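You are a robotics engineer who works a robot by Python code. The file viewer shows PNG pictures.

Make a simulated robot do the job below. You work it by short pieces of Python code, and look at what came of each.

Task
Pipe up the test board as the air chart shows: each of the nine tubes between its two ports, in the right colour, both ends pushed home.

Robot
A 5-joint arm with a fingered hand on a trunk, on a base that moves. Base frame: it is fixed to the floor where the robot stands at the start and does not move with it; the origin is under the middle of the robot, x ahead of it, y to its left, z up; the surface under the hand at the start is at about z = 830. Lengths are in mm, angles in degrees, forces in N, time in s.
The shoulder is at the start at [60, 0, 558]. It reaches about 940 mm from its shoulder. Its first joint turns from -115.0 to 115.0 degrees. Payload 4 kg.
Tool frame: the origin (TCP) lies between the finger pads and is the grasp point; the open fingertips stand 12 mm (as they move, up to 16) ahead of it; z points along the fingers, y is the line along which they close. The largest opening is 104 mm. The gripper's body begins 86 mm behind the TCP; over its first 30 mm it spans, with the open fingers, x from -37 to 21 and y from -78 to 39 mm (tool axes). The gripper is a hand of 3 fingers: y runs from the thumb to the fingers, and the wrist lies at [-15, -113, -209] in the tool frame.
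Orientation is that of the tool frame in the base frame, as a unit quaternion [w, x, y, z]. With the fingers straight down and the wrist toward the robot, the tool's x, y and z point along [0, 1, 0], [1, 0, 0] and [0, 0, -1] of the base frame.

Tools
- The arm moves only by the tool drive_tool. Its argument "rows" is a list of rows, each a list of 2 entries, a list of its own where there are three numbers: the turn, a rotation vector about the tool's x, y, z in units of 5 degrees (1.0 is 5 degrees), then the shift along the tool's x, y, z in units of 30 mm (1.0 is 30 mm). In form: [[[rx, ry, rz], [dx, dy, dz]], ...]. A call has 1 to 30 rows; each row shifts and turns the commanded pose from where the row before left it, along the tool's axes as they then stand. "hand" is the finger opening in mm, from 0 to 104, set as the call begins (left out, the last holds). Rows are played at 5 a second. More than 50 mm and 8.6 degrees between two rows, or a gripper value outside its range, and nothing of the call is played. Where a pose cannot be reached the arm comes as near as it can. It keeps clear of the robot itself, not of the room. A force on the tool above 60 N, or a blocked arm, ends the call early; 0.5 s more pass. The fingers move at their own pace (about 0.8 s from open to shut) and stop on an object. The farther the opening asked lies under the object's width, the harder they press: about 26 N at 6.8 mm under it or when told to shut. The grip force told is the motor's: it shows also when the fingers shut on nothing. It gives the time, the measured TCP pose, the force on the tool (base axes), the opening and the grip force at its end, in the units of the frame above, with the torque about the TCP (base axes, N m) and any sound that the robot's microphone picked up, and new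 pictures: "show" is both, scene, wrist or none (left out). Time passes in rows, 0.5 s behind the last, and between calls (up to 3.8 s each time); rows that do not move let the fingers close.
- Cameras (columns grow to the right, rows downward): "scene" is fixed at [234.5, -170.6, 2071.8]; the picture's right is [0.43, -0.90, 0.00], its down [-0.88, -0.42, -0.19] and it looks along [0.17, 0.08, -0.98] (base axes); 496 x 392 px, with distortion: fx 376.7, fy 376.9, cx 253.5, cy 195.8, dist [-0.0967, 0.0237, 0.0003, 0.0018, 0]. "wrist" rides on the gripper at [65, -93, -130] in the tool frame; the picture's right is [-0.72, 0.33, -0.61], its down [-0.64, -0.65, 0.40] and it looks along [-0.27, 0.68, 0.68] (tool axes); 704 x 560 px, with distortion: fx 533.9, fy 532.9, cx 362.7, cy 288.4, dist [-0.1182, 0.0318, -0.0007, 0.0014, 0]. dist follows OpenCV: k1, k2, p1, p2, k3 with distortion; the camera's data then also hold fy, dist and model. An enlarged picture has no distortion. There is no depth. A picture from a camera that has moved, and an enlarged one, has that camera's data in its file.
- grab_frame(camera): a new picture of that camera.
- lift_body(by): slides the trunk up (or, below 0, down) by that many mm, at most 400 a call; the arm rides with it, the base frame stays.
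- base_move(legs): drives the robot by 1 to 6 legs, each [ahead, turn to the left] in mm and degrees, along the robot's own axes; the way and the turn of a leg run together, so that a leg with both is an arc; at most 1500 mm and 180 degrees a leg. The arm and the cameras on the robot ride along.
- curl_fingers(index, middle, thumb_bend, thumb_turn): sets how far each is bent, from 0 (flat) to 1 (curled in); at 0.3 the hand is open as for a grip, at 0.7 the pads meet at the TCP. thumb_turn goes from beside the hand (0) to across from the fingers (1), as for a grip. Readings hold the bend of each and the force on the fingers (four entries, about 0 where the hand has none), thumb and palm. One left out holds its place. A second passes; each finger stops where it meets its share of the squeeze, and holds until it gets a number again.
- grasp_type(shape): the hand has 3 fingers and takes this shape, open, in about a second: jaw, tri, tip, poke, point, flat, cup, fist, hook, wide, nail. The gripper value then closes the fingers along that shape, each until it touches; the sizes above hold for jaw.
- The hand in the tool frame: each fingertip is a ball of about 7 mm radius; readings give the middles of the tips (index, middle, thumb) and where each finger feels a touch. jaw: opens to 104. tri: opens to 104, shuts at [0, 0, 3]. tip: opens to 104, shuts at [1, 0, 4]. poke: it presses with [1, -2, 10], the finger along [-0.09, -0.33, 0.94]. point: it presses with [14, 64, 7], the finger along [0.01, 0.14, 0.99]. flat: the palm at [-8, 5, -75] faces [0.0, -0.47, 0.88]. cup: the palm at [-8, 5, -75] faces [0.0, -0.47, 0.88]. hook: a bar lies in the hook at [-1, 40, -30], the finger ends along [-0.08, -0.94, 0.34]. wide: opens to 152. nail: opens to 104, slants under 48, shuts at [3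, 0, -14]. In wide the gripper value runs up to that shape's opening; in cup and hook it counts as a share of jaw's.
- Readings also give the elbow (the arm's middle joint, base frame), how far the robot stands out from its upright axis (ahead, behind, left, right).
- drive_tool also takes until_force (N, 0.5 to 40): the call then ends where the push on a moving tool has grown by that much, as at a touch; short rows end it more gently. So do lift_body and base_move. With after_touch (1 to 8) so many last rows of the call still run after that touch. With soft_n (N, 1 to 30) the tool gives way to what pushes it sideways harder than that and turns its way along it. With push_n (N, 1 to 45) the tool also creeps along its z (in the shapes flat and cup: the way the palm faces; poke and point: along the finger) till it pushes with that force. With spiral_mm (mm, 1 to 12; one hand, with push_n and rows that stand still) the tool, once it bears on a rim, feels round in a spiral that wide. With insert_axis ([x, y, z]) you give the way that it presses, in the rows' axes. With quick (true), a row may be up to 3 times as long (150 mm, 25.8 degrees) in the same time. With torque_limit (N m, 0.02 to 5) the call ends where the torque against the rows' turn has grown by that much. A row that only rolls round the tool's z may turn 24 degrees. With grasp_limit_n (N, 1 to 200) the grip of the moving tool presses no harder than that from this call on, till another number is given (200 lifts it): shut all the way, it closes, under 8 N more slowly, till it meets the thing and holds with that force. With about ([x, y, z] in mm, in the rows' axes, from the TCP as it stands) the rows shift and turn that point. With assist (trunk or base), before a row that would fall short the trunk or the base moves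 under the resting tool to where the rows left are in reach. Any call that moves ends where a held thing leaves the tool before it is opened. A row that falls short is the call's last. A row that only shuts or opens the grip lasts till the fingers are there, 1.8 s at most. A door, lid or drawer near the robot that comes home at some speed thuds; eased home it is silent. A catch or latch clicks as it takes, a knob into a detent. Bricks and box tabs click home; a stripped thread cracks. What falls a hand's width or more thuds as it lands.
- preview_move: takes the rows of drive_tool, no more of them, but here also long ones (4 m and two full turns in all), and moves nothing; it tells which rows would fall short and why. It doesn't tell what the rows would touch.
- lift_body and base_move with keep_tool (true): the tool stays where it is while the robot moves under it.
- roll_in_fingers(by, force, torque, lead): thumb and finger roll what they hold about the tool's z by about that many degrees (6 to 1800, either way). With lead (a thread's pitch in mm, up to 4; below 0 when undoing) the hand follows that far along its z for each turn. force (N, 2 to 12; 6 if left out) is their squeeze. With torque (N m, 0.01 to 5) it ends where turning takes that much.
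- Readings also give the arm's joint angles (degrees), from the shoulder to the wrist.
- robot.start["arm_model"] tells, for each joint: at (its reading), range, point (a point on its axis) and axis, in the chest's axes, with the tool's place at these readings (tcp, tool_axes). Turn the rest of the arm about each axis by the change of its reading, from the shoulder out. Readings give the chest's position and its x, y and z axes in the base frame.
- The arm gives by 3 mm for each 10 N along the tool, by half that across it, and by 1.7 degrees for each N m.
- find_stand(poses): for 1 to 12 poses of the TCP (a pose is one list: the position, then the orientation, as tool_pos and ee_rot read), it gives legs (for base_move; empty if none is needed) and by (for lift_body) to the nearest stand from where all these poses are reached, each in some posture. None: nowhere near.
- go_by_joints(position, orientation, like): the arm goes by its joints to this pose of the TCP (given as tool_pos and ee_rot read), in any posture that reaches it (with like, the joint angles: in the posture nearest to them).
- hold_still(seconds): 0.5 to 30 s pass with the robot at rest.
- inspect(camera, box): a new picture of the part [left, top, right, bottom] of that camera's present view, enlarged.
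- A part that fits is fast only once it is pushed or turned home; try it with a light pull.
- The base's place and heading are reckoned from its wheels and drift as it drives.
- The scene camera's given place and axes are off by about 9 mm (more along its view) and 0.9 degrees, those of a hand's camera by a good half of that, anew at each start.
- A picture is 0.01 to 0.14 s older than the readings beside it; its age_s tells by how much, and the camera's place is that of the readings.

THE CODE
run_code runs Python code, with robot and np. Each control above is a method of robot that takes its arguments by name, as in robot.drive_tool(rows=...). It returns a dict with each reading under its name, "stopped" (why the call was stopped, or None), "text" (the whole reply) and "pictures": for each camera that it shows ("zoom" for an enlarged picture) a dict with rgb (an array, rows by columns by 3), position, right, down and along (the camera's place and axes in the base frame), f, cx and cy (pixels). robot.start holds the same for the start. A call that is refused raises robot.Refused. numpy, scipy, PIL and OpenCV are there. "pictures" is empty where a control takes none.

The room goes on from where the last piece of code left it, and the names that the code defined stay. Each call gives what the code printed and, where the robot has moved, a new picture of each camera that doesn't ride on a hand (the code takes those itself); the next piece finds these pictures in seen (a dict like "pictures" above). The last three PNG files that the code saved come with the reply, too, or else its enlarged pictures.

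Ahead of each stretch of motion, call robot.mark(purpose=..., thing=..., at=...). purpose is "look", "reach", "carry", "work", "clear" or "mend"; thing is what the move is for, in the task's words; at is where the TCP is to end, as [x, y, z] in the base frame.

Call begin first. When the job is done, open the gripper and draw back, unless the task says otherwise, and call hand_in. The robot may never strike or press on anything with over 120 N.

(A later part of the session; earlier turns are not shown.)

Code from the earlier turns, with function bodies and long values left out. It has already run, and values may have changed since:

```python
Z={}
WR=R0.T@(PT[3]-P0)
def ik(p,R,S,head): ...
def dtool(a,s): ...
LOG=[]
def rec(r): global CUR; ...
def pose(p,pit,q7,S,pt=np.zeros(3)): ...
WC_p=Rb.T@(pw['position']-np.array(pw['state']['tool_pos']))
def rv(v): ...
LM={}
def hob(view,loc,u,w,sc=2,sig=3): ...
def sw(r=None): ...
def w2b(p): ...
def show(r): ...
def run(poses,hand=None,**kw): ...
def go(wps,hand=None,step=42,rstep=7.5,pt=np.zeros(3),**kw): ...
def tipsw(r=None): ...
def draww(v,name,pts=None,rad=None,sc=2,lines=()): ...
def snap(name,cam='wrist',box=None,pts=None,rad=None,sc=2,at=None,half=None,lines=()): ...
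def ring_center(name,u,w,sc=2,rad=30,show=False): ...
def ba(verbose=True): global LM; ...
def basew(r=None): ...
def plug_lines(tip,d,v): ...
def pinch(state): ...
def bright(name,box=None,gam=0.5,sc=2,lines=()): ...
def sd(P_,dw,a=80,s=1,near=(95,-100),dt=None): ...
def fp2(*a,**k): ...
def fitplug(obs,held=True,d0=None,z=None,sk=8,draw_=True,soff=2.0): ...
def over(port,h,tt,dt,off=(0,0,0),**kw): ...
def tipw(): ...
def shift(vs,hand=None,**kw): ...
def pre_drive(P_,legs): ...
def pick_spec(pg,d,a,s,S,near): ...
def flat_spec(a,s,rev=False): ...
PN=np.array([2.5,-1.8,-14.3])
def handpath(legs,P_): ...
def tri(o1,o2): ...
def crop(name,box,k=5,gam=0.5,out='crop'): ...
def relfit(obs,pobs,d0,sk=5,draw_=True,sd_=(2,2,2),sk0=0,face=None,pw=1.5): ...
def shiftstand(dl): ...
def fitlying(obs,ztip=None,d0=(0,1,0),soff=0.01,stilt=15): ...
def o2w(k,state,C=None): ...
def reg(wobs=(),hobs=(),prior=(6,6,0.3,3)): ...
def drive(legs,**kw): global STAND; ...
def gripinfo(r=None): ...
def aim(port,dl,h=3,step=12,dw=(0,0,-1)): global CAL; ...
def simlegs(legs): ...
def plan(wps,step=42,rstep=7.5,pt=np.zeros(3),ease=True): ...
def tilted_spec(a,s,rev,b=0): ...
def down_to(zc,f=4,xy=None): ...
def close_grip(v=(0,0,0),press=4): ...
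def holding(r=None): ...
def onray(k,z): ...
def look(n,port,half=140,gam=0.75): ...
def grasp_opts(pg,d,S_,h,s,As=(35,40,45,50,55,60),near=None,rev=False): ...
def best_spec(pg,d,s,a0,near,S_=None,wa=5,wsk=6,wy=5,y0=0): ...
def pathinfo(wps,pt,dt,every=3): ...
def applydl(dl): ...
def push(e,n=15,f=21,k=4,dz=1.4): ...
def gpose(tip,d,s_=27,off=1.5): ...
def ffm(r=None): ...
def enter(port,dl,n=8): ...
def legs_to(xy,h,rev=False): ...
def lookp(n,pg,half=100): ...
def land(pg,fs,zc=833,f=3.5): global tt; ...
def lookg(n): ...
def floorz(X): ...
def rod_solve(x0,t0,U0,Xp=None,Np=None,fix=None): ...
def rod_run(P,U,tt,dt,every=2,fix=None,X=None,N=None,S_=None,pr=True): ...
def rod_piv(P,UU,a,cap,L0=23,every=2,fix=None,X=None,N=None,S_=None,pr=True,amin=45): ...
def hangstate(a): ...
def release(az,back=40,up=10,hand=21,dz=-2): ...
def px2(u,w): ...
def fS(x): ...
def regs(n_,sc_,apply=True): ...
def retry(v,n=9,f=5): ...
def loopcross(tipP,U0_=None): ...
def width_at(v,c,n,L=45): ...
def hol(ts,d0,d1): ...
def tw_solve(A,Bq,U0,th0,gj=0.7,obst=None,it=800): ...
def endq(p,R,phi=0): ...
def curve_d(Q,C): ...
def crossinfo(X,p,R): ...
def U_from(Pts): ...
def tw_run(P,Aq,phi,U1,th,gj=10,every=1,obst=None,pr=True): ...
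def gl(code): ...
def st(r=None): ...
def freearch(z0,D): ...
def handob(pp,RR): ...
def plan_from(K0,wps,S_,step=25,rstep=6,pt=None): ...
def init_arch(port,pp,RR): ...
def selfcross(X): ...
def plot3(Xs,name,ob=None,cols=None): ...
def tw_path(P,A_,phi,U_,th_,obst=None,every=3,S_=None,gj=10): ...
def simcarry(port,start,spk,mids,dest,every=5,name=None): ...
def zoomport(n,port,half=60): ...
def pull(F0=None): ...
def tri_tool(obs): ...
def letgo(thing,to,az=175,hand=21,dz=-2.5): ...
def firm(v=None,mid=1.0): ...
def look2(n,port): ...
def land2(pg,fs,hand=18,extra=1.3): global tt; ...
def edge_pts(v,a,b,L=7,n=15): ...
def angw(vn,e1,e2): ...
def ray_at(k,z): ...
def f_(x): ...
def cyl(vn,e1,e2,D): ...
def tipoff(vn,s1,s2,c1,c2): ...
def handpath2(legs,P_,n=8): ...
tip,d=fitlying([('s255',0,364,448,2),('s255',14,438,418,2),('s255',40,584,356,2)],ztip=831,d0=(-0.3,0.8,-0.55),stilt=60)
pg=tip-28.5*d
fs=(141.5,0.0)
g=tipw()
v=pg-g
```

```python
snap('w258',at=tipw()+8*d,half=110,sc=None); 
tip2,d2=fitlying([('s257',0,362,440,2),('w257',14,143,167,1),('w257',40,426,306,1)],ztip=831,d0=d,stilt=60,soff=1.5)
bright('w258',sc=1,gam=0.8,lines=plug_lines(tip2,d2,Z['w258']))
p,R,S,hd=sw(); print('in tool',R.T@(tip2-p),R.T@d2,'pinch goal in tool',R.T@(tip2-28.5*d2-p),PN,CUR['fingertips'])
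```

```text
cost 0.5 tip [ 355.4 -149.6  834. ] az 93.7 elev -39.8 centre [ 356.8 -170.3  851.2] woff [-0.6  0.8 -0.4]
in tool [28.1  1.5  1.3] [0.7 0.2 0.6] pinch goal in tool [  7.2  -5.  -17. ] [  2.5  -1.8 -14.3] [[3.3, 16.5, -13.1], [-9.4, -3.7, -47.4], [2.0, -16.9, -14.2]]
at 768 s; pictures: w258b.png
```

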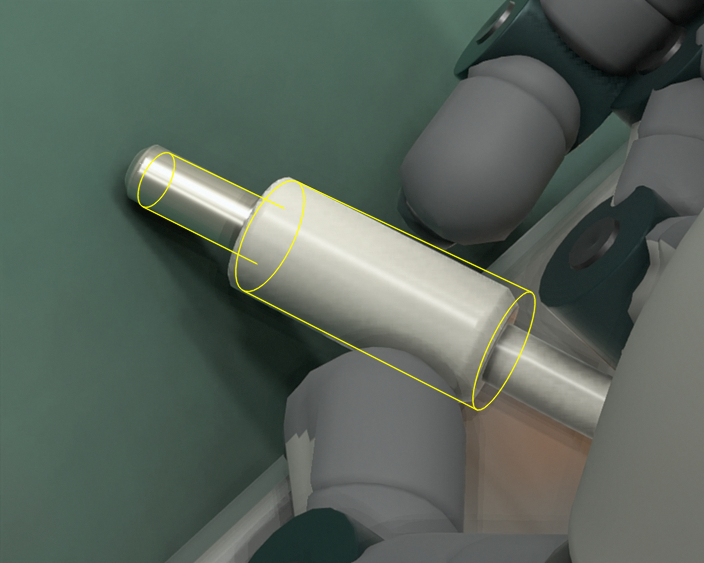

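```python
tip,d=tip2,d2; v=R@np.array([5.0,-2.0,-2.0]); print(v)
r=shift([v*0.5,v,v]); 
snap('w259',at=tipw()+8*d,half=110,sc=None); bright('w259',sc=1,gam=0.8,lines=plug_lines(tip,d,Z['w259'])); print(tipw())
```

```text
[-3.8  3.9  1.9]
t 768.5 stop None | p [ 360.3 -172.8  838.3] spec [141.4   0.1] F [ 0.5  1.1 -0.2] M [ 27.   8. -10.] gap 17.7 grip 0.1 ff [0.0, 0.0, 0.1, 0.0, 0.0, 0.0]
   > joints allow a turn about the tool's z of: [0.0, 0.0]
[ 357.3 -171.3  852.5]
at 769 s; pictures: scene, w259b.png
```

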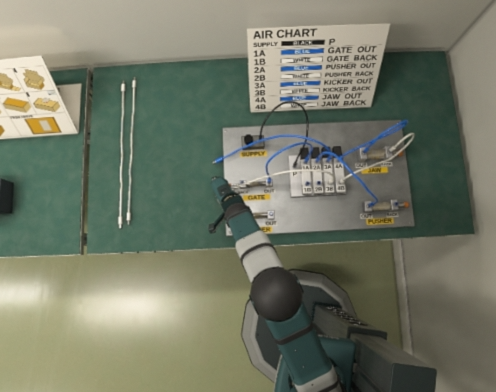

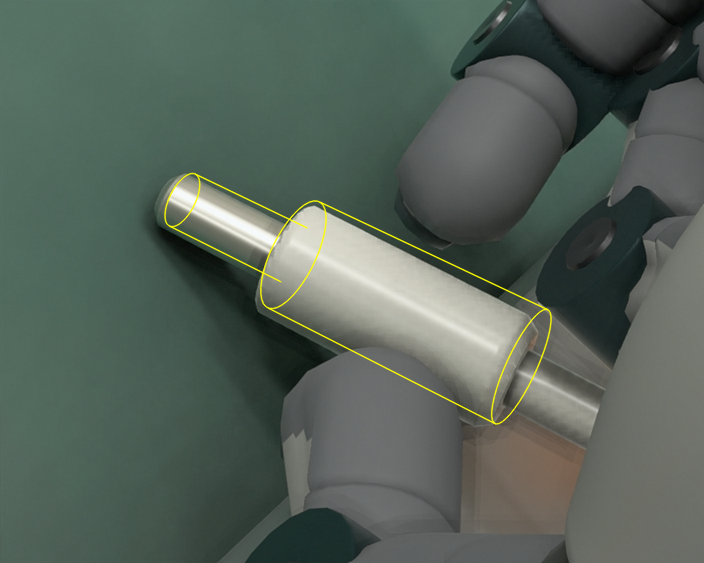

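```python
v=R@np.array([1.0,-0.8,0.7])
r=shift([v*0.6,v,v],hand=9); gripinfo(); lookg(260)
```

```text
t 769.6 stop None | p [ 359.4 -173.4  837.3] spec [141.5   0.1] F [-0.2 -0.2  0.2] M [ 18.  13. -20.] gap 10.0 grip 13.2 ff [12.9, 0.0, 0.0, 0.0, 12.5, 0.0]
   > touch: [[0.7, 5.8, -9.1], -, [-0.9, -6.1, -8.8]]
   > joints allow a turn about the tool's z of: [0.0, 0.0]
769.6 gap 10.0 grip 13.2 ff 12.9 12.5 balls 23.1 touch-centre [-2.8 -0.2  6.9]
at 770 s; pictures: scene, w260b.png, s260.png
```

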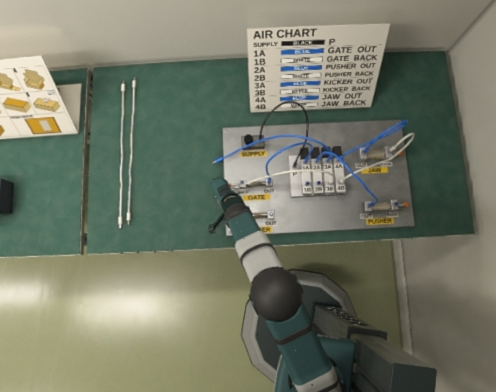

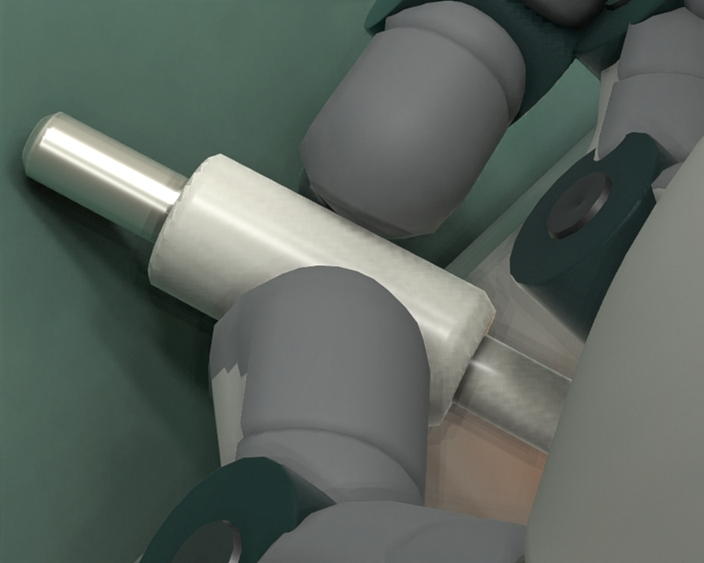

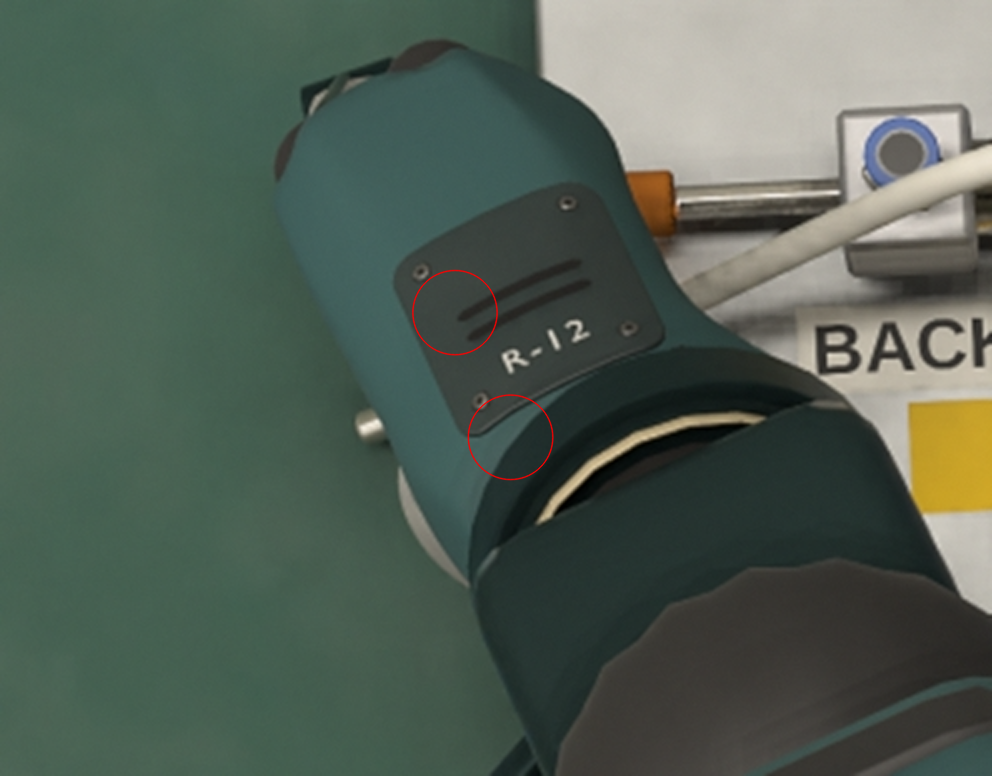

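```python
p,R,S,hd=sw(); v=R@np.array([-1.2,0.5,4.8]); print(v)
r=shift([[0,0,0],v*0.4,v*0.8,v],hand=16,until_force=5); 
snap('w261',at=tipw(),half=90,sc=None); bright('w261',sc=1,gam=0.8); print(tipw())
```

```text
[ 1.  -0.8 -4.8]
t 770.9 stop None | p [ 361.4 -174.2  834. ] spec [141.3   0. ] F [ 0.3 -0.4  3.2] M [-17.  32.  30.] gap 15.6 grip 0.0 ff [0.0, 0.0, 0.1, 0.1, 2.3, 0.0]
   > touch: [-, -, [-1.8, -17.3, -7.7]]
   > joints allow a turn about the tool's z of: [0.0, 0.0]
[ 358.4 -172.7  848.2]
at 771 s; pictures: scene, w261b.png
```

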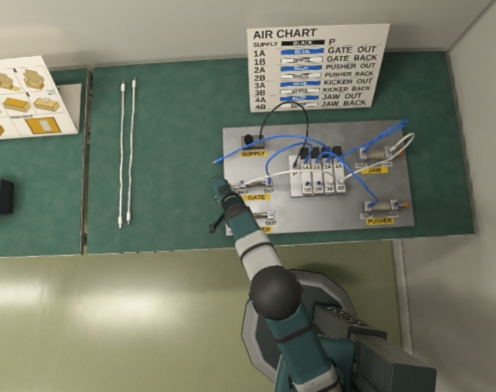

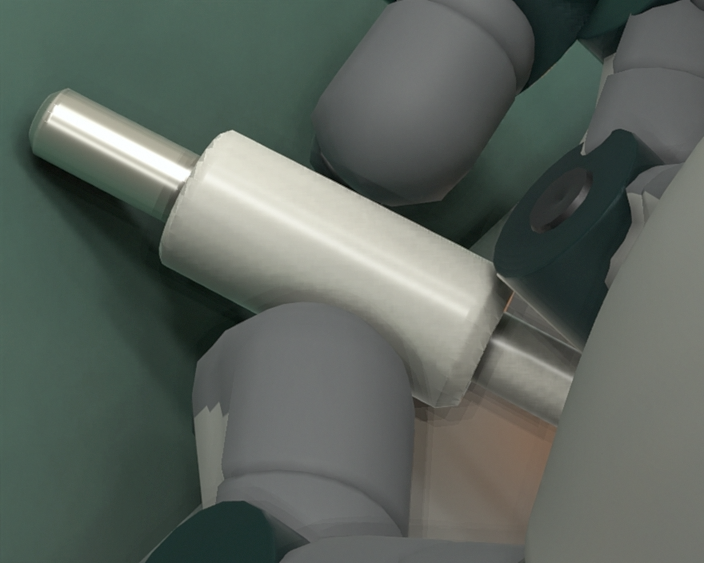

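```python
p,R,S,hd=sw(); v=np.array([-0.6,2.0,-1.0])
r=shift([v*0.6,v,v],hand=9); gripinfo(); snap('w262',at=tipw(),half=90,sc=None); bright('w262',sc=1,gam=0.8)
```

```text
t 771.9 stop None | p [ 358.6 -171.5  830.9] spec [141.3   0.3] F [-0.5  0.2  1.1] M [  9.  -5. -20.] gap 9.1 grip 6.7 ff [8.6, 0.1, 0.0, 0.0, 8.3, 0.1]
   > touch: [[3.5, 7.9, -13.7], -, [1.3, -5.0, -15.0]]
   > joints allow a turn about the tool's z of: [0.0, 0.0]
771.9 gap 9.1 grip 6.7 ff 8.6 8.3 balls 21.6 touch-centre [0.2 0.3 1.6]
at 772 s; pictures: scene, w262b.png
```

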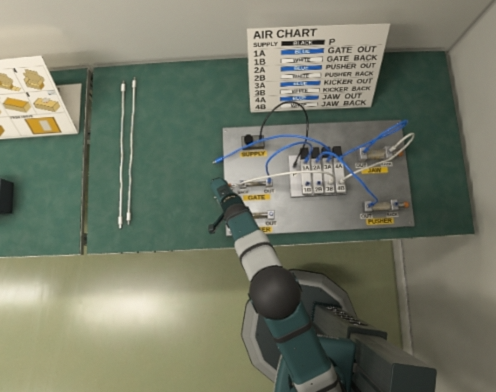

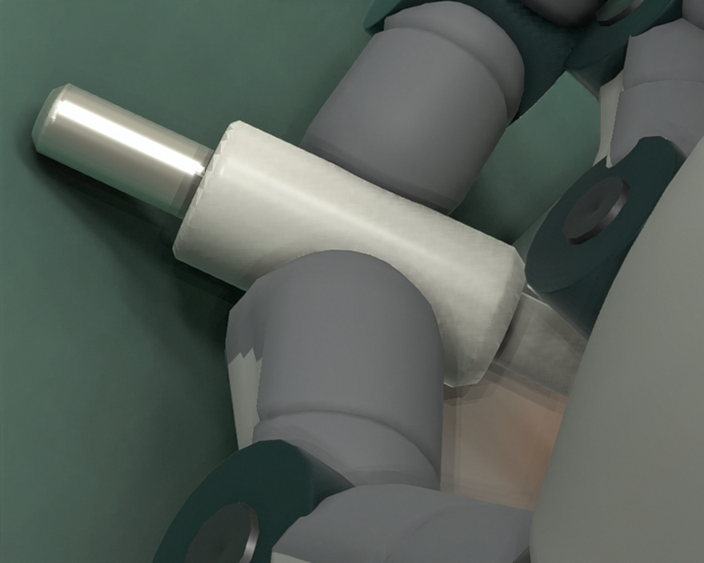

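```python
r=firm(); snap('w263',at=tipw(),half=90,sc=None); bright('w263',sc=1,gam=0.8)
p,R,S,hd=sw(); dt=dtool(56,1); tt=pinch(CUR)+27.5*dt; print(tipw())
for a in (58,65,71):
    w=sd(LM['KB']+[0,0,23],(0,0,-1),dt=dtool(a,1),near=(110,-75)); pp,RR=pose(LM['KB']+[0,0,14],w[1],w[2],S,PN); print(a,w,ik(pp,RR,S,hd)[0],'cam',pp+RR@WC_p,'wr',pp+RR@WR)
```

```text
772.8 gap 7.4 grip 11.7 ff 16.2 16.0 balls 19.7 touch-centre [0.2 0.8 2.3]
NOT FIRM
[ 349.8 -147.3  828.2]
58 (array([ 281.1, -242.5,  905.3]), np.float64(115.03737372719739), np.float64(-69.3907053933127)) [ 55.7  39.8 137.3 -62.  -69.4] cam [ 124.9 -284.5  904.9] wr [  97.2 -297.4 1014.5]
65 (array([ 281.1, -242.5,  905.3]), np.float64(109.72558108874247), np.float64(-74.32405082854814)) [ 55.5  43.6 137.7 -71.5 -74.3] cam [ 126.5 -290.3  888.5] wr [  86.7 -300.4  994.6]
71 (array([ 281.1, -242.5,  905.3]), np.float64(105.07056148026221), np.float64(-78.2926355350834)) [ 55.3  47.2 137.5 -79.6 -78.3] cam [ 129.2 -294.4  874.5] wr [  79.2 -302.6  976.3]
at 773 s; pictures: scene, w263b.png
```

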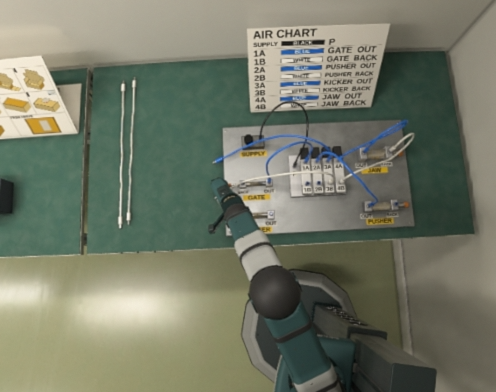

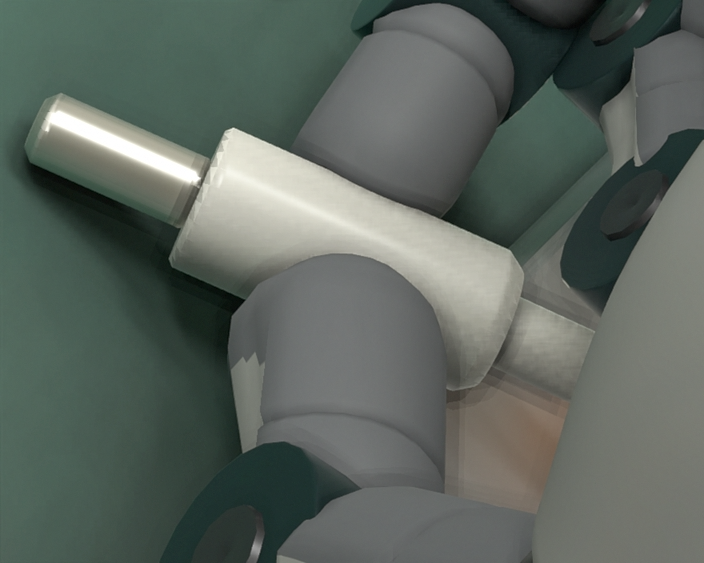

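```python
r=rec(robot.hold_still(seconds=0.5)); gripinfo(); show(r); print([l for l in r['text'].split('\n') if 'bend' in l or 'squeeze' in l or 'grip' in l])
```

```text
773.3 gap 7.5 grip 14.3 ff 11.0 10.5 balls 19.7 touch-centre [-0.2  0.1  1.8]
t 773.3 stop None | p [ 358.5 -171.4  830.9] spec [141.6   0.4] F [ 0.9 -0.7  0.5] M [  8. -27. -20.] gap 7.5 grip 14.3 ff [11.0, 0.0, 0.0, 0.0, 10.5, 0.0]
   > mean force: [-0.28, 0.21, 0.23]
   > touch: [[4.1, 6.1, -12.7], -, [1.1, -5.8, -13.9]]
['grip_force: 14.3', 'bend: [0.75, 1.0, 0.5, 1.0]']
at 773 s; pictures: scene
```

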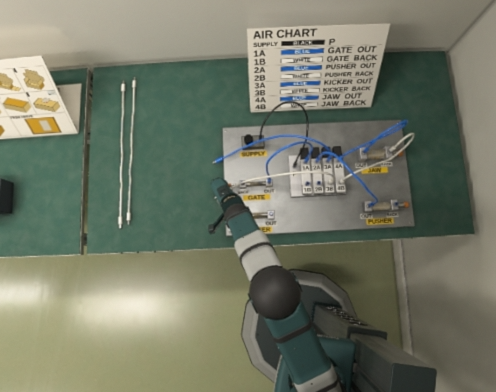

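```python
r=shift([[0,0,0.3]],hand=12); gripinfo()
r=shift([[0,0,0]],hand=8.5); gripinfo()
r=firm(); snap('w264',at=sw()[0]+sw()[1]@PN,half=90,sc=None); bright('w264',sc=1,gam=0.8)
```

```text
t 774.0 stop None | p [ 358.5 -171.4  830.9] spec [141.6   0.4] F [ 0.1 -0.9  1.2] M [37. 26. 30.] gap 10.3 grip 0.1 ff [0.4, 0.0, 0.0, 0.0, 0.6, 0.1]
   > touch: [[3.2, 6.3, -12.2], -, [2.2, -6.3, -12.5]]
   > joints allow a turn about the tool's z of: [0.0, 0.0]
774.0 gap 10.3 grip 0.1 ff 0.4 0.6 balls 24.7 touch-centre [-0.4 -0.8  2.7]
t 774.7 stop None | p [ 358.5 -171.5  830.9] spec [141.6   0.4] F [-0.2 -0.4 -0.3] M [ -1. -22.  20.] gap 10.3 grip 3.1 ff [1.6, 0.0, 0.0, 0.0, 2.0, 0.0]
   > touch: [[2.3, 5.7, -12.2], -, [1.6, -5.1, -13.0]]
   > joints allow a turn about the tool's z of: [0.0, 0.0]
774.7 gap 10.3 grip 3.1 ff 1.6 2.0 balls 22.6 touch-centre [-0.4  0.2  1.9]
775.4 gap 8.7 grip 11.6 ff 7.5 7.6 balls 20.9 touch-centre [-0.4  1.3  1.2]
775.9 gap 7.8 grip 11.9 ff 8.6 8.3 balls 19.7 touch-centre [-0.3  0.8  1.9]
NOT FIRM
at 776 s; pictures: scene, w264b.png
```

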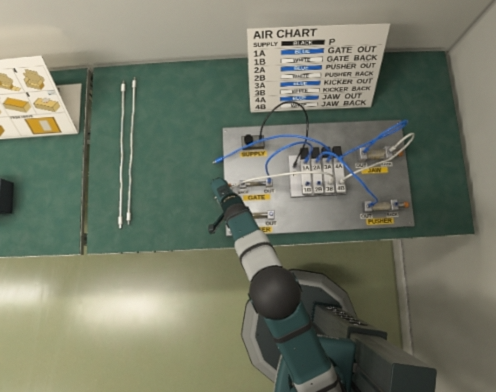

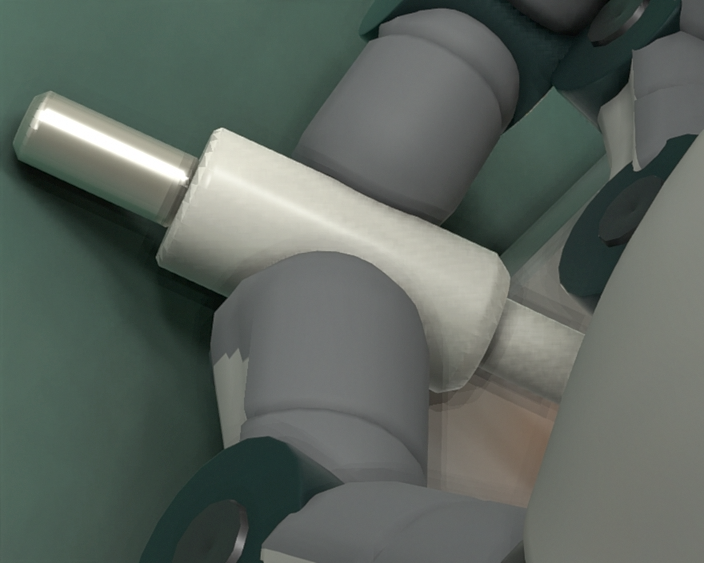

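```python
prev=0; out=[]
for i,s_ in enumerate(LOG):
    try:
        gf=s_['grip_force']; 
    except: continue
    f=np.array(s_['fingertips']); t=s_.get('touch'); c=(f[0]+f[2])/2
    if gf>2 and (prev<19 or i>len(LOG)-3) and s_['clock']>150:
        o=np.round((np.array(t[0])+t[2])/2-c,1) if t and t[0] is not None and t[2] is not None else None
        print(i,s_['clock'],'gap',s_['finger_gap'],'grip',gf,'ff',s_['finger forces'][0],s_['finger forces'][1],s_['finger forces'][4],'off',o,'bend',s_.get('bend'),'Fz',s_['wrist_force'][2],'*' if prev<2 else '')
    prev=gf
```

```text
57 151.5 gap 2.2 grip 11.9 ff 9.0 0.0 8.9 off [-3.1  0.4  6. ] bend [0.75, 1.0, 0.5, 1.0] Fz -0.9 
58 153.3 gap 2.2 grip 11.7 ff 9.1 0.0 8.9 off [-2.6  0.4  5.9] bend [0.75, 1.0, 0.5, 1.0] Fz 0.4 
59 155.5 gap 0.1 grip 17.3 ff 0.0 0.0 0.0 off None bend [0.77, 1.0, 1.0, 1.0] Fz 0.3 
64 164.3 gap 9.9 grip 9.2 ff 3.5 0.0 4.2 off [-3.8  0.2  4.3] bend [0.74, 0.93, 0.5, 1.0] Fz 5.7 *
65 164.9 gap 5.6 grip 26.1 ff 24.9 0.0 22.8 off [1.  1.4 4.2] bend [0.75, 0.95, 0.5, 1.0] Fz 4.6 
69 170.5 gap 3.5 grip 11.5 ff 11.1 0.0 11.1 off [1.4 0.4 2.8] bend [0.75, 1.0, 0.5, 1.0] Fz 0.0 
70 172.5 gap 3.2 grip 16.9 ff 15.2 0.1 18.3 off [0.8 0.3 3.2] bend [0.75, 1.0, 0.5, 1.0] Fz 0.8 
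71 175.7 gap 3.2 grip 25.6 ff 25.6 0.0 27.9 off [1.6 0.3 4.1] bend [0.75, 1.0, 0.5, 1.0] Fz 16.8 
81 197.0 gap 7.5 grip 26.4 ff 15.2 0.1 15.4 off [0.1 0.7 4.3] bend [0.75, 0.94, 0.5, 1.0] Fz 6.1 *
84 210.9 gap 3.9 grip 11.9 ff 12.3 0.1 11.4 off [-1.6  0.3  4.2] bend [0.75, 1.0, 0.5, 1.0] Fz -0.6 
85 216.0 gap 0.0 grip 17.6 ff 0.0 0.1 0.0 off None bend [0.77, 1.0, 1.0, 1.0] Fz 0.2 
86 221.2 gap 0.0 grip 25.9 ff 0.0 0.0 0.1 off None bend [0.77, 1.0, 1.0, 1.0] Fz 0.0 
90 228.1 gap 7.2 grip 12.1 ff 9.4 0.0 9.4 off [-0.4  1.3 -2.4] bend [0.75, 0.98, 0.5, 1.0] Fz 0.4 *
91 232.8 gap 0.3 grip 22.0 ff 0.0 1.7 0.0 off None bend [0.77, 1.0, 1.0, 1.0] Fz 0.2 
106 266.4 gap 6.2 grip 16.9 ff 11.1 0.0 12.9 off [ 0.1 -0.3  1. ] bend [0.75, 1.0, 0.5, 1.0] Fz 3.1 *
107 266.9 gap 5.7 grip 26.3 ff 21.2 0.0 19.8 off [-0.5  0.3  2. ] bend [0.75, 1.0, 0.5, 1.0] Fz 3.8 
109 267.9 gap 4.7 grip 10.5 ff 11.5 0.0 12.9 off [0.8 0.7 1.9] bend [0.75, 1.0, 0.5, 1.0] Fz 0.9 
110 268.5 gap 4.7 grip 11.6 ff 11.5 0.0 12.7 off [ 0.6 -0.2  1.7] bend [0.75, 1.0, 0.5, 1.0] Fz 1.7 
111 269.1 gap 5.3 grip 8.9 ff 7.6 0.0 10.5 off [-0.9 -0.5  2.4] bend [0.75, 1.0, 0.5, 1.0] Fz 3.7 
112 269.6 gap 6.0 grip 9.6 ff 8.8 0.0 11.2 off [-1.3 -0.3  2.3] bend [0.75, 1.0, 0.5, 1.0] Fz 2.5 
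113 270.1 gap 6.0 grip 10.0 ff 8.8 0.0 11.1 off [-1.8 -0.2  2.1] bend [0.75, 1.0, 0.5, 1.0] Fz 3.0 
114 270.6 gap 6.0 grip 9.5 ff 8.8 0.0 11.2 off [-1.3 -0.5  2. ] bend [0.75, 1.0, 0.5, 1.0] Fz 3.0 
115 271.3 gap 4.5 grip 25.6 ff 23.1 0.0 24.3 off [0.6 0.5 3.2] bend [0.75, 1.0, 0.5, 1.0] Fz 4.3 
129 300.8 gap 8.0 grip 12.1 ff 9.1 0.0 9.0 off [-1.1 -0.   6.6] bend [0.75, 0.95, 0.5, 1.0] Fz 0.4 *
130 301.3 gap 6.4 grip 12.1 ff 8.7 0.1 8.9 off [-1.6  0.7  5.7] bend [0.75, 0.98, 0.5, 1.0] Fz 0.6 
131 301.9 gap 6.3 grip 11.3 ff 8.6 0.0 9.0 off [-2.2  0.7  5.5] bend [0.75, 1.0, 0.5, 1.0] Fz 1.4 
132 302.4 gap 6.3 grip 11.6 ff 8.7 0.1 8.9 off [-2.3  1.   5.8] bend [0.75, 1.0, 0.5, 1.0] Fz 1.2 
133 302.9 gap 6.3 grip 11.6 ff 8.7 0.0 8.8 off [-2.2  0.9  5.9] bend [0.75, 1.0, 0.5, 1.0] Fz 1.3 
136 306.4 gap 9.3 grip 25.6 ff 17.4 0.0 20.4 off [1.5 0.1 4.6] bend [0.75, 0.94, 0.5, 1.0] Fz 3.0 *
153 345.9 gap 10.4 grip 18.1 ff 1.4 0.5 2.0 off [-1.5 -2.1  0.6] bend [0.74, 0.93, 0.5, 1.0] Fz 3.2 *
154 346.4 gap 6.5 grip 23.3 ff 19.2 0.1 20.9 off [ 1.5 -0.1  4. ] bend [0.75, 0.96, 0.5, 1.0] Fz 2.2 
172 403.2 gap 4.4 grip 26.1 ff 22.4 0.0 21.7 off [0.8 0.1 2.6] bend [0.75, 0.96, 0.5, 1.0] Fz 0.2 *
185 422.8 gap 8.1 grip 26.1 ff 19.6 0.0 19.8 off [0.7 0.9 2.2] bend [0.75, 0.94, 0.5, 1.0] Fz 2.8 *
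214 481.3 gap 10.3 grip 11.4 ff 1.8 0.0 1.4 off [-2.2 -0.3  1.4] bend [0.74, 0.93, 0.5, 1.0] Fz 0.8 *
215 481.8 gap 6.8 grip 11.9 ff 8.7 0.0 8.9 off [0.  0.2 5. ] bend [0.74, 0.97, 0.5, 1.0] Fz 1.4 
216 482.4 gap 6.7 grip 11.3 ff 10.0 0.0 10.6 off [0.9 0.2 4.8] bend [0.75, 1.0, 0.5, 1.0] Fz 0.9 
217 482.9 gap 6.8 grip 11.6 ff 10.2 0.0 10.8 off [0.6 0.3 4.8] bend [0.75, 1.0, 0.5, 1.0] Fz 0.8 
218 483.5 gap 6.8 grip 11.8 ff 10.2 0.0 10.7 off [0.6 0.  4.4] bend [0.75, 1.0, 0.5, 1.0] Fz 0.3 
219 484.0 gap 6.8 grip 12.0 ff 10.2 0.1 10.7 off [0.7 0.1 4. ] bend [0.75, 1.0, 0.5, 1.0] Fz 0.2 
221 486.4 gap 6.2 grip 26.5 ff 23.2 0.1 25.0 off [ 2.2 -0.5  4.5] bend [0.75, 0.97, 0.5, 1.0] Fz 2.8 *
239 544.3 gap 5.7 grip 11.5 ff 10.6 0.0 10.9 off [0.5 0.6 0.9] bend [0.75, 1.0, 0.5, 1.0] Fz 1.2 *
240 544.8 gap 5.7 grip 11.6 ff 10.7 0.0 10.8 off [-0.3  0.5  0.9] bend [0.75, 1.0, 0.5, 1.0] Fz 0.0 
241 545.4 gap 5.7 grip 11.7 ff 10.7 0.1 10.8 off [0.4 0.6 0.8] bend [0.75, 1.0, 0.5, 1.0] Fz 1.1 
242 545.9 gap 5.7 grip 11.5 ff 10.7 0.1 10.8 off [0.  0.4 0.8] bend [0.75, 1.0, 0.5, 1.0] Fz 0.2 
243 546.4 gap 5.7 grip 11.5 ff 10.6 0.1 10.9 off [ 0.4 -0.1  0.4] bend [0.75, 1.0, 0.5, 1.0] Fz 0.5 
244 546.9 gap 5.7 grip 11.5 ff 10.7 0.0 10.8 off [-0.2  0.2  1. ] bend [0.75, 1.0, 0.5, 1.0] Fz 0.2 
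246 548.8 gap 3.6 grip 11.6 ff 12.0 0.1 11.4 off [ 0.9 -0.2  4.4] bend [0.75, 0.97, 0.5, 1.0] Fz 2.1 *
248 551.5 gap 9.5 grip 25.9 ff 20.6 0.0 23.1 off [ 0.2 -1.5  4.3] bend [0.75, 0.98, 0.5, 1.0] Fz 5.3 *
264 599.3 gap 10.4 grip 23.0 ff 2.2 0.0 1.9 off [-2.1  0.5  3.3] bend [0.74, 0.93, 0.5, 1.0] Fz 2.4 *
267 601.7 gap 7.2 grip 25.8 ff 14.0 0.1 13.6 off [-0.6  1.7  0.6] bend [0.75, 0.94, 0.5, 1.0] Fz 2.3 *
281 634.1 gap 8.7 grip 5.0 ff 10.3 0.1 8.0 off [0.1 1.4 1.8] bend [0.74, 0.99, 0.5, 1.0] Fz 4.5 *
282 635.0 gap 8.0 grip 26.2 ff 23.3 0.1 21.4 off [ 1.5 -0.4  3.7] bend [0.74, 1.0, 0.5, 1.0] Fz 4.7 
301 686.4 gap 6.5 grip 4.3 ff 5.4 0.0 6.6 off [ 0.4 -1.   1.4] bend [0.76, 0.97, 0.5, 1.0] Fz -0.3 *
303 689.2 gap 5.2 grip 14.4 ff 9.7 0.0 11.7 off [ 0.1 -0.   1.4] bend [0.76, 0.98, 0.5, 1.0] Fz 1.2 *
304 689.8 gap 3.8 grip 19.4 ff 13.7 0.0 17.6 off [-0.2 -0.6  1.8] bend [0.76, 1.0, 0.5, 1.0] Fz 1.5 
310 696.1 gap 9.1 grip 2.7 ff 1.9 0.1 1.6 off [-0.7  0.4  1.5] bend [0.74, 1.0, 0.5, 1.0] Fz 0.2 *
311 697.0 gap 7.9 grip 14.1 ff 10.1 0.1 9.1 off [-0.1 -0.2  3. ] bend [0.74, 1.0, 0.5, 1.0] Fz 0.8 
312 697.6 gap 6.4 grip 17.2 ff 13.8 0.1 12.8 off [0.4 0.8 3.1] bend [0.75, 1.0, 0.5, 1.0] Fz -0.8 
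313 698.2 gap 6.2 grip 20.0 ff 15.2 0.0 14.6 off [0.7 0.1 3.5] bend [0.75, 1.0, 0.5, 1.0] Fz 0.1 
328 728.1 gap 9.6 grip 10.5 ff 12.4 0.1 11.4 off [0.4 0.6 2. ] bend [0.74, 0.98, 0.5, 1.0] Fz 2.7 *
329 728.8 gap 7.9 grip 26.5 ff 21.3 0.0 21.2 off [1.4 0.4 3.8] bend [0.74, 1.0, 0.5, 1.0] Fz 2.1 
343 769.6 gap 10.0 grip 13.2 ff 12.9 0.0 12.5 off [-2.8 -0.2  6.9] bend [0.75, 0.96, 0.5, 1.0] Fz 0.2 *
345 771.9 gap 9.1 grip 6.7 ff 8.6 0.1 8.3 off [0.2 0.3 1.6] bend [0.74, 0.98, 0.5, 1.0] Fz 1.1 *
346 772.8 gap 7.4 grip 11.7 ff 16.2 0.0 16.0 off [0.2 0.8 2.3] bend [0.75, 1.0, 0.5, 1.0] Fz 0.2 
347 773.3 gap 7.5 grip 14.3 ff 11.0 0.0 10.5 off [-0.2  0.1  1.8] bend [0.75, 1.0, 0.5, 1.0] Fz 0.5 
349 774.7 gap 10.3 grip 3.1 ff 1.6 0.0 2.0 off [-0.4  0.2  1.9] bend [0.74, 0.95, 0.5, 1.0] Fz -0.3 *
350 775.4 gap 8.7 grip 11.6 ff 7.5 0.1 7.6 off [-0.4  1.3  1.2] bend [0.75, 0.99, 0.5, 1.0] Fz 0.7 
351 775.9 gap 7.8 grip 11.9 ff 8.6 0.1 8.3 off [-0.3  0.8  1.9] bend [0.75, 1.0, 0.5, 1.0] Fz 0.1
at 776 s; pictures: none, as the robot has not moved
```

```python
r=shift([[0,0.4,-1.0],[0,0.8,-2.0],[0,1.2,-3.0],[0,1.6,-4.0]],until_force=3.5); gripinfo()
r=firm(); snap('w265',at=sw()[0]+sw()[1]@PN,half=90,sc=None); bright('w265',sc=1,gam=0.8); print(CUR['wrist_force'])
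```

```text
t 777.5 stop stopped in row 4: the force on the tool changed by as much as was asked; the commanded pose now lies on the row's line, as far along as the tool got | p [ 358.8 -168.1  829.6] spec [141.4   0.6] F [ 0.2 -0.5  1.1] M [22. -1.  0.] gap 6.6 grip 20.8 ff [17.7, 0.1, 0.0, 0.1, 17.5, 0.0]
   > touch: [[2.7, 6.1, -13.2], -, [2.3, -5.3, -12.7]]
   > joints allow a turn about the tool's z of: [0.0, 0.0]
   > stopped in row 4: the force on the tool changed by as much as was asked; the commanded pose now lies on the row's line, as far along as the tool got
777.5 gap 6.6 grip 20.8 ff 17.7 17.5 balls 18.4 touch-centre [0.  0.1 1.9]
777.9 gap 6.6 grip 11.6 ff 11.8 11.6 balls 19.3 touch-centre [-0.4  0.8  1.6]
NOT FIRM
[0.6, 0.2, 2.0]
at 778 s; pictures: scene, w265b.png
```

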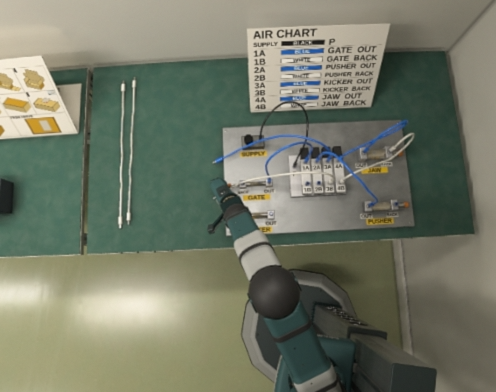

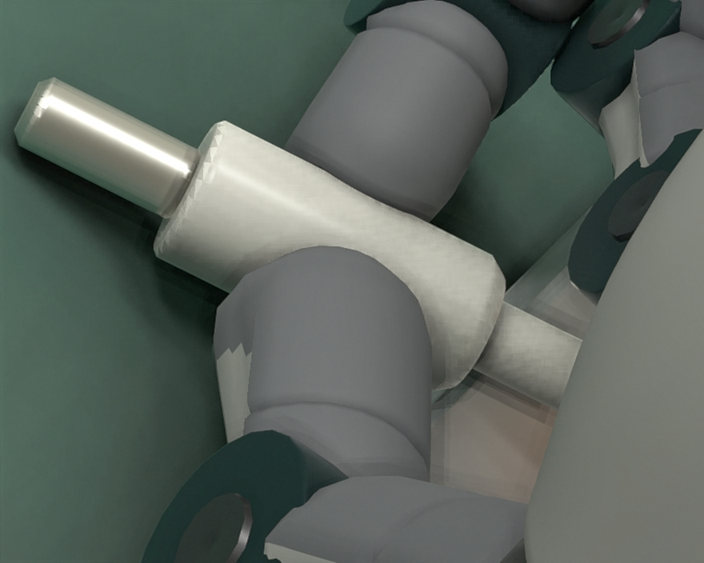

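```python
r=rec(robot.hold_still(seconds=1.2)); gripinfo()
```

```text
780.1 gap 7.1 grip 11.7 ff 9.5 9.8 balls 20.0 touch-centre [-0.4  0.2  0.8]
at 780 s; pictures: scene
```

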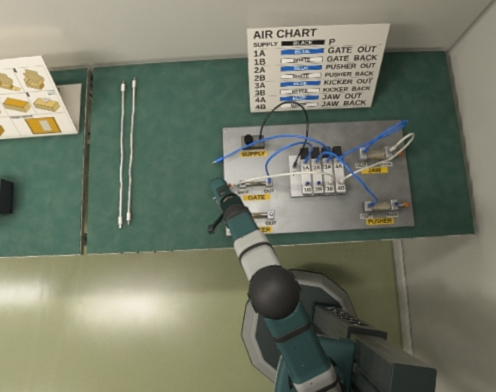

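```python
r=shift([[0,0,0],[0,-0.5,2.0],[0,-1.0,3.4]],hand=14); print(sw()[0]+sw()[1]@PN)
r=shift([[0,0,0]],hand=9); gripinfo(); snap('w266',at=sw()[0]+sw()[1]@PN,half=90,sc=None); bright('w266',sc=1,gam=0.8)
```

```text
t 781.2 stop None | p [ 359.9 -170.1  832. ] spec [141.5   0.4] F [ 0.2 -0.5 -0.4] M [22. -1. 10.] gap 12.6 grip 0.1 ff [0.0, 0.0, 0.0, 0.0, 0.1, 0.1]
   > joints allow a turn about the tool's z of: [0.0, 0.0]
[ 357.  -168.7  846.2]
t 781.9 stop None | p [ 360.2 -170.1  832.2] spec [141.5   0.4] F [-0.1 -0.2  0. ] M [  4. -14. -10.] gap 11.3 grip 13.3 ff [6.1, 0.1, 0.0, 0.1, 6.5, 0.0]
   > touch: [[3.9, 6.5, -15.8], -, [2.8, -5.0, -17.5]]
   > joints allow a turn about the tool's z of: [0.0, 0.0]
781.9 gap 11.3 grip 13.3 ff 6.1 6.5 balls 22.7 touch-centre [ 0.9  0.9 -0.8]
at 782 s; pictures: scene, w266b.png
```

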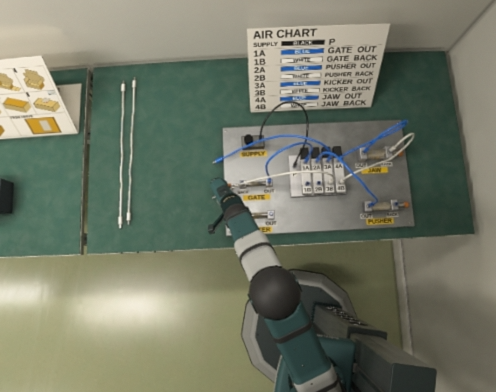

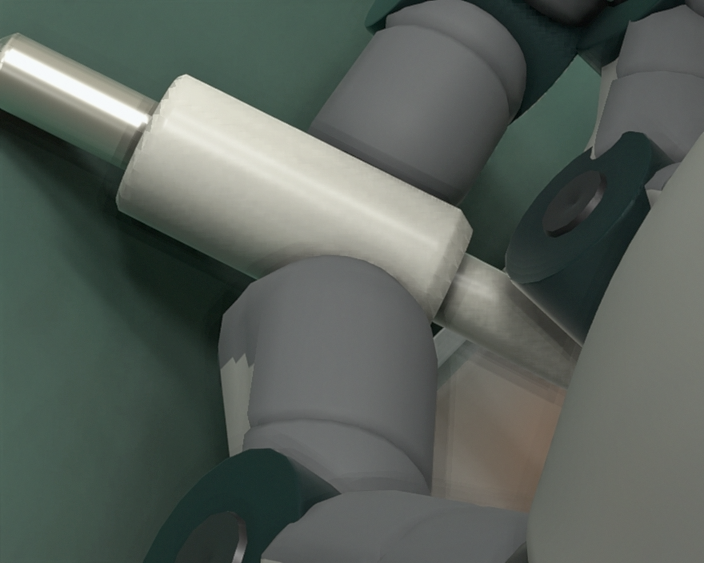

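```python
r=shift([[-0.3,1.5,1.2],[-0.8,4.0,2.6],[-1.0,5.2,3.3],[-1.0,5.2,3.3]],hand=14.5); print(sw()[0]+sw()[1]@PN)
snap('w267',at=sw()[0]+sw()[1]@PN,half=90,sc=None); bright('w267',sc=1,gam=0.8)
```

```text
t 783.1 stop None | p [ 358.2 -165.2  835.6] spec [141.4   0.8] F [ 0.5 -0.3  0.2] M [19. 35. 10.] gap 14.5 grip 0.1 ff [0.0, 0.1, 0.1, 0.1, 0.0, 0.0]
   > joints allow a turn about the tool's z of: [0.0, 0.0]
[ 355.2 -163.8  849.8]
at 783 s; pictures: scene, w267b.png
```

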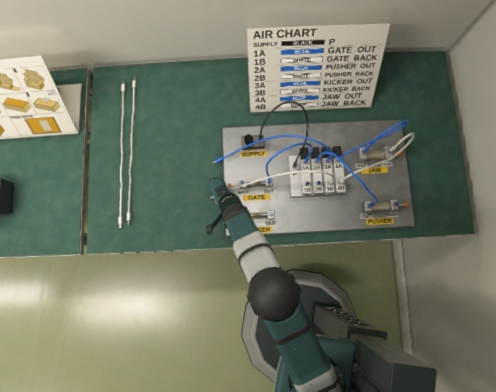

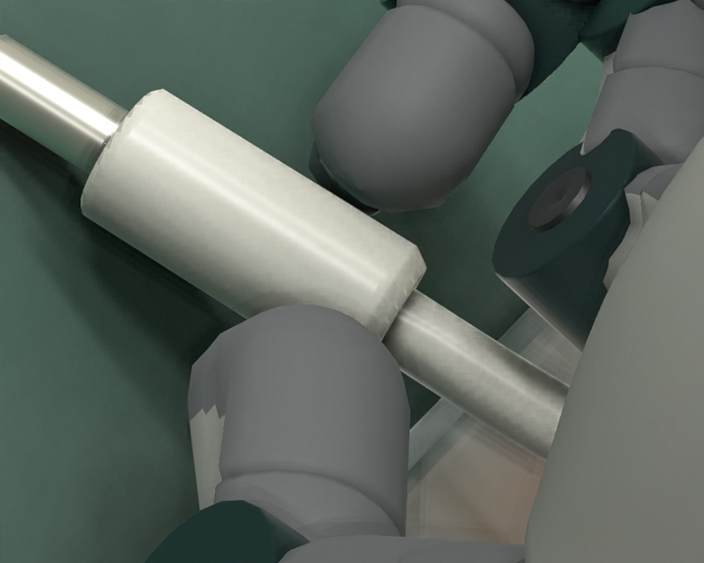

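```python
snap('s268','scene',at=[365,-210,860],half=36); snap('w268',sc=None); bright('w268',sc=2,gam=0.7)
```

```text
at 783 s; pictures: s268.png, w268b.png
```

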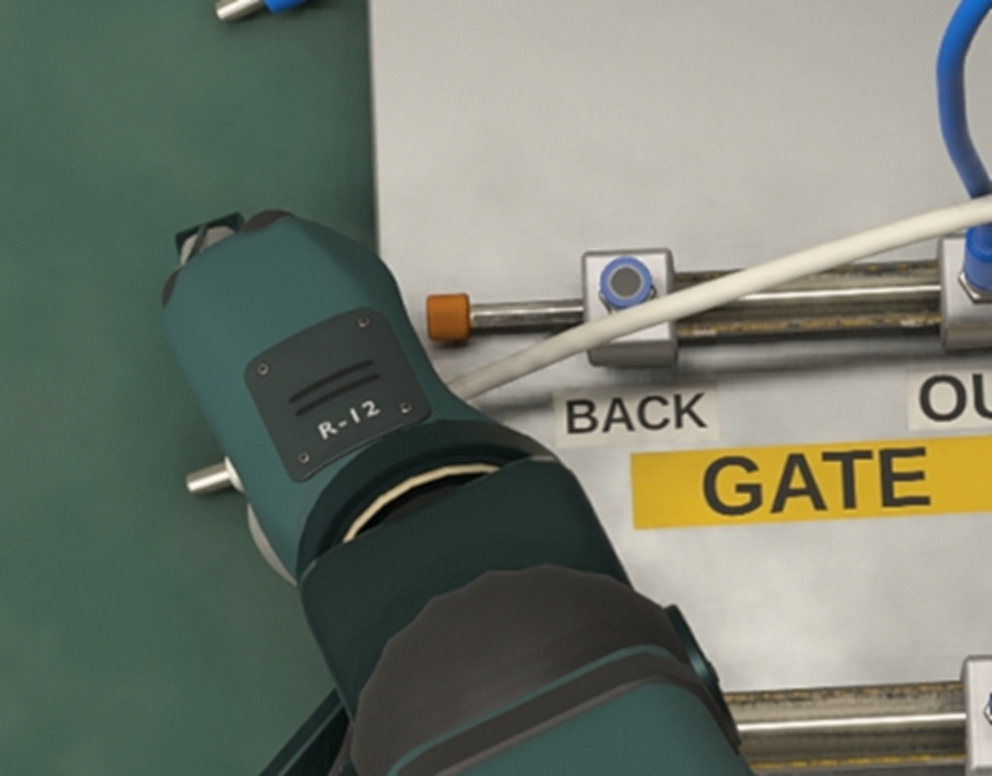

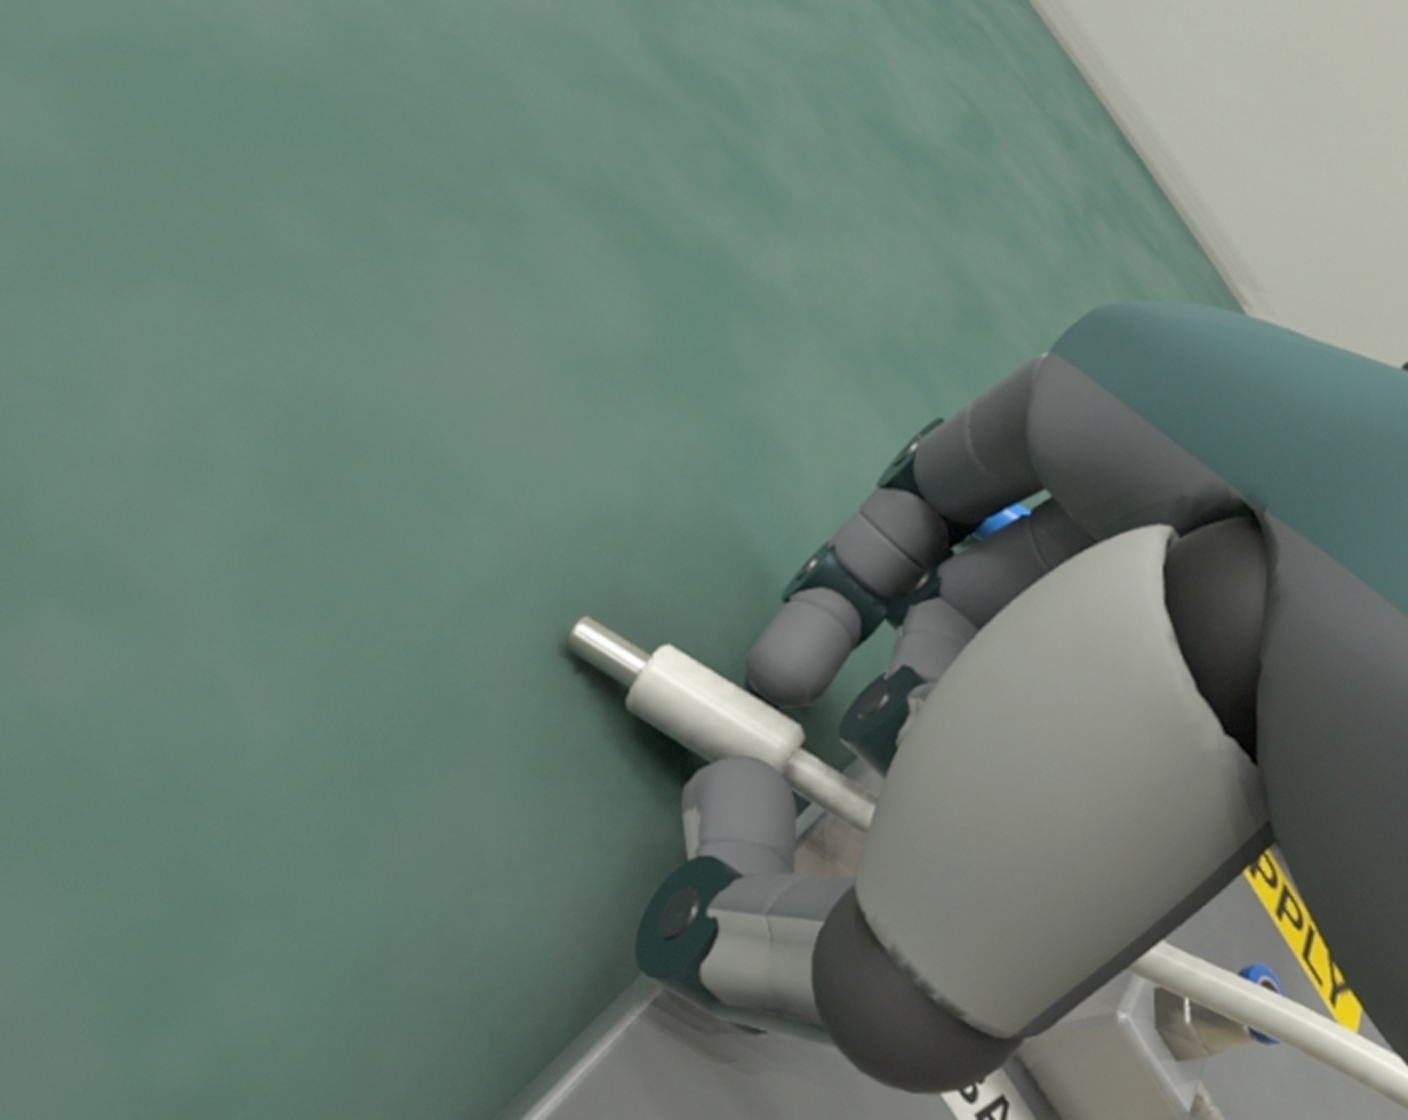

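```python
tip,d=fitlying([('s268',0,191,484,2),('s268',14,236,472,2),('w268',0,576,630,2),('w267',14,120,153,1),('w267',40,395,303,1)],ztip=831,d0=(-0.2,0.9,-0.35),stilt=60,soff=1.5)
p,R,S,hd=sw(); print('in tool',R.T@(tip-p),R.T@d,'pinch goal in tool',R.T@(tip-28.5*d-p),PN)
# wrist-only fit in the tool frame, with the sleeve's width for depth
a=cyl('w267',((175,97),(290,165)),((95,222),(210,295)),12); print(a,R.T@(a[0]-p))
bright('w267',sc=1,gam=0.8,lines=plug_lines(tip,d,Z['w267']))
```

```text
cost 7.0 tip [ 350.7 -133.3  833.9] az 98.6 elev -30.9 centre [ 354.1 -156.2  847.7] woff [-1.1 -0.1 -1.2]
in tool [32.3  5.3  2. ] [0.8 0.2 0.5] pinch goal in tool [  8.6  -0.2 -12.9] [  2.5  -1.8 -14.3]
(array([ 351.4, -151.4,  843.9]), np.int64(15), np.int64(15)) [15.4 -0.7 -8.3]
at 783 s; pictures: w267b.png
```

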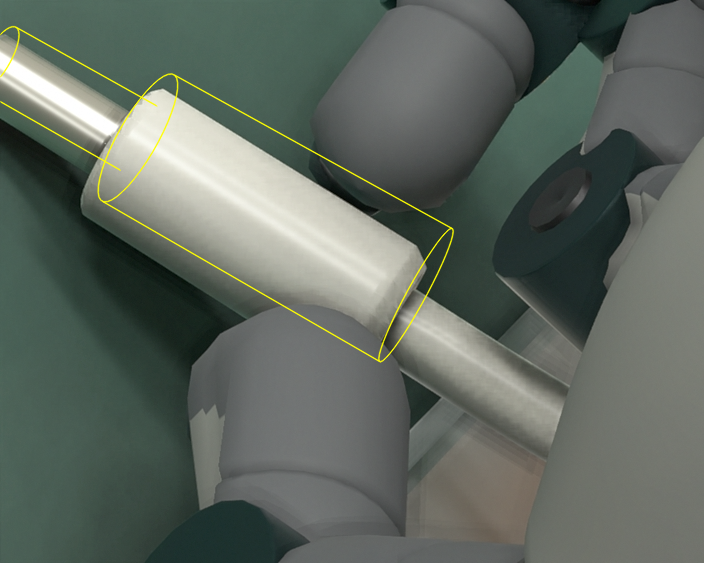

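```python
v=R@np.array([8.0,-0.8,0.4]); print(v)
r=shift([v*0.35,v*0.75,v,v]); 
snap('w269',at=sw()[0]+sw()[1]@PN,half=90,sc=None); bright('w269',sc=1,gam=0.8); print(sw()[0]+sw()[1]@PN)
```

```text
[-3.8  7.1 -0.4]
t 784.1 stop None | p [ 355.1 -157.6  836. ] spec [141.4   0.5] F [ 0.4  0.1 -0.7] M [31. -6.  0.] gap 14.8 grip 0.1 ff [0.0, 0.0, 0.0, 0.0, 0.1, 0.0]
   > joints allow a turn about the tool's z of: [0.0, 0.0]
[ 352.1 -156.3  850.2]
at 784 s; pictures: scene, w269b.png
```

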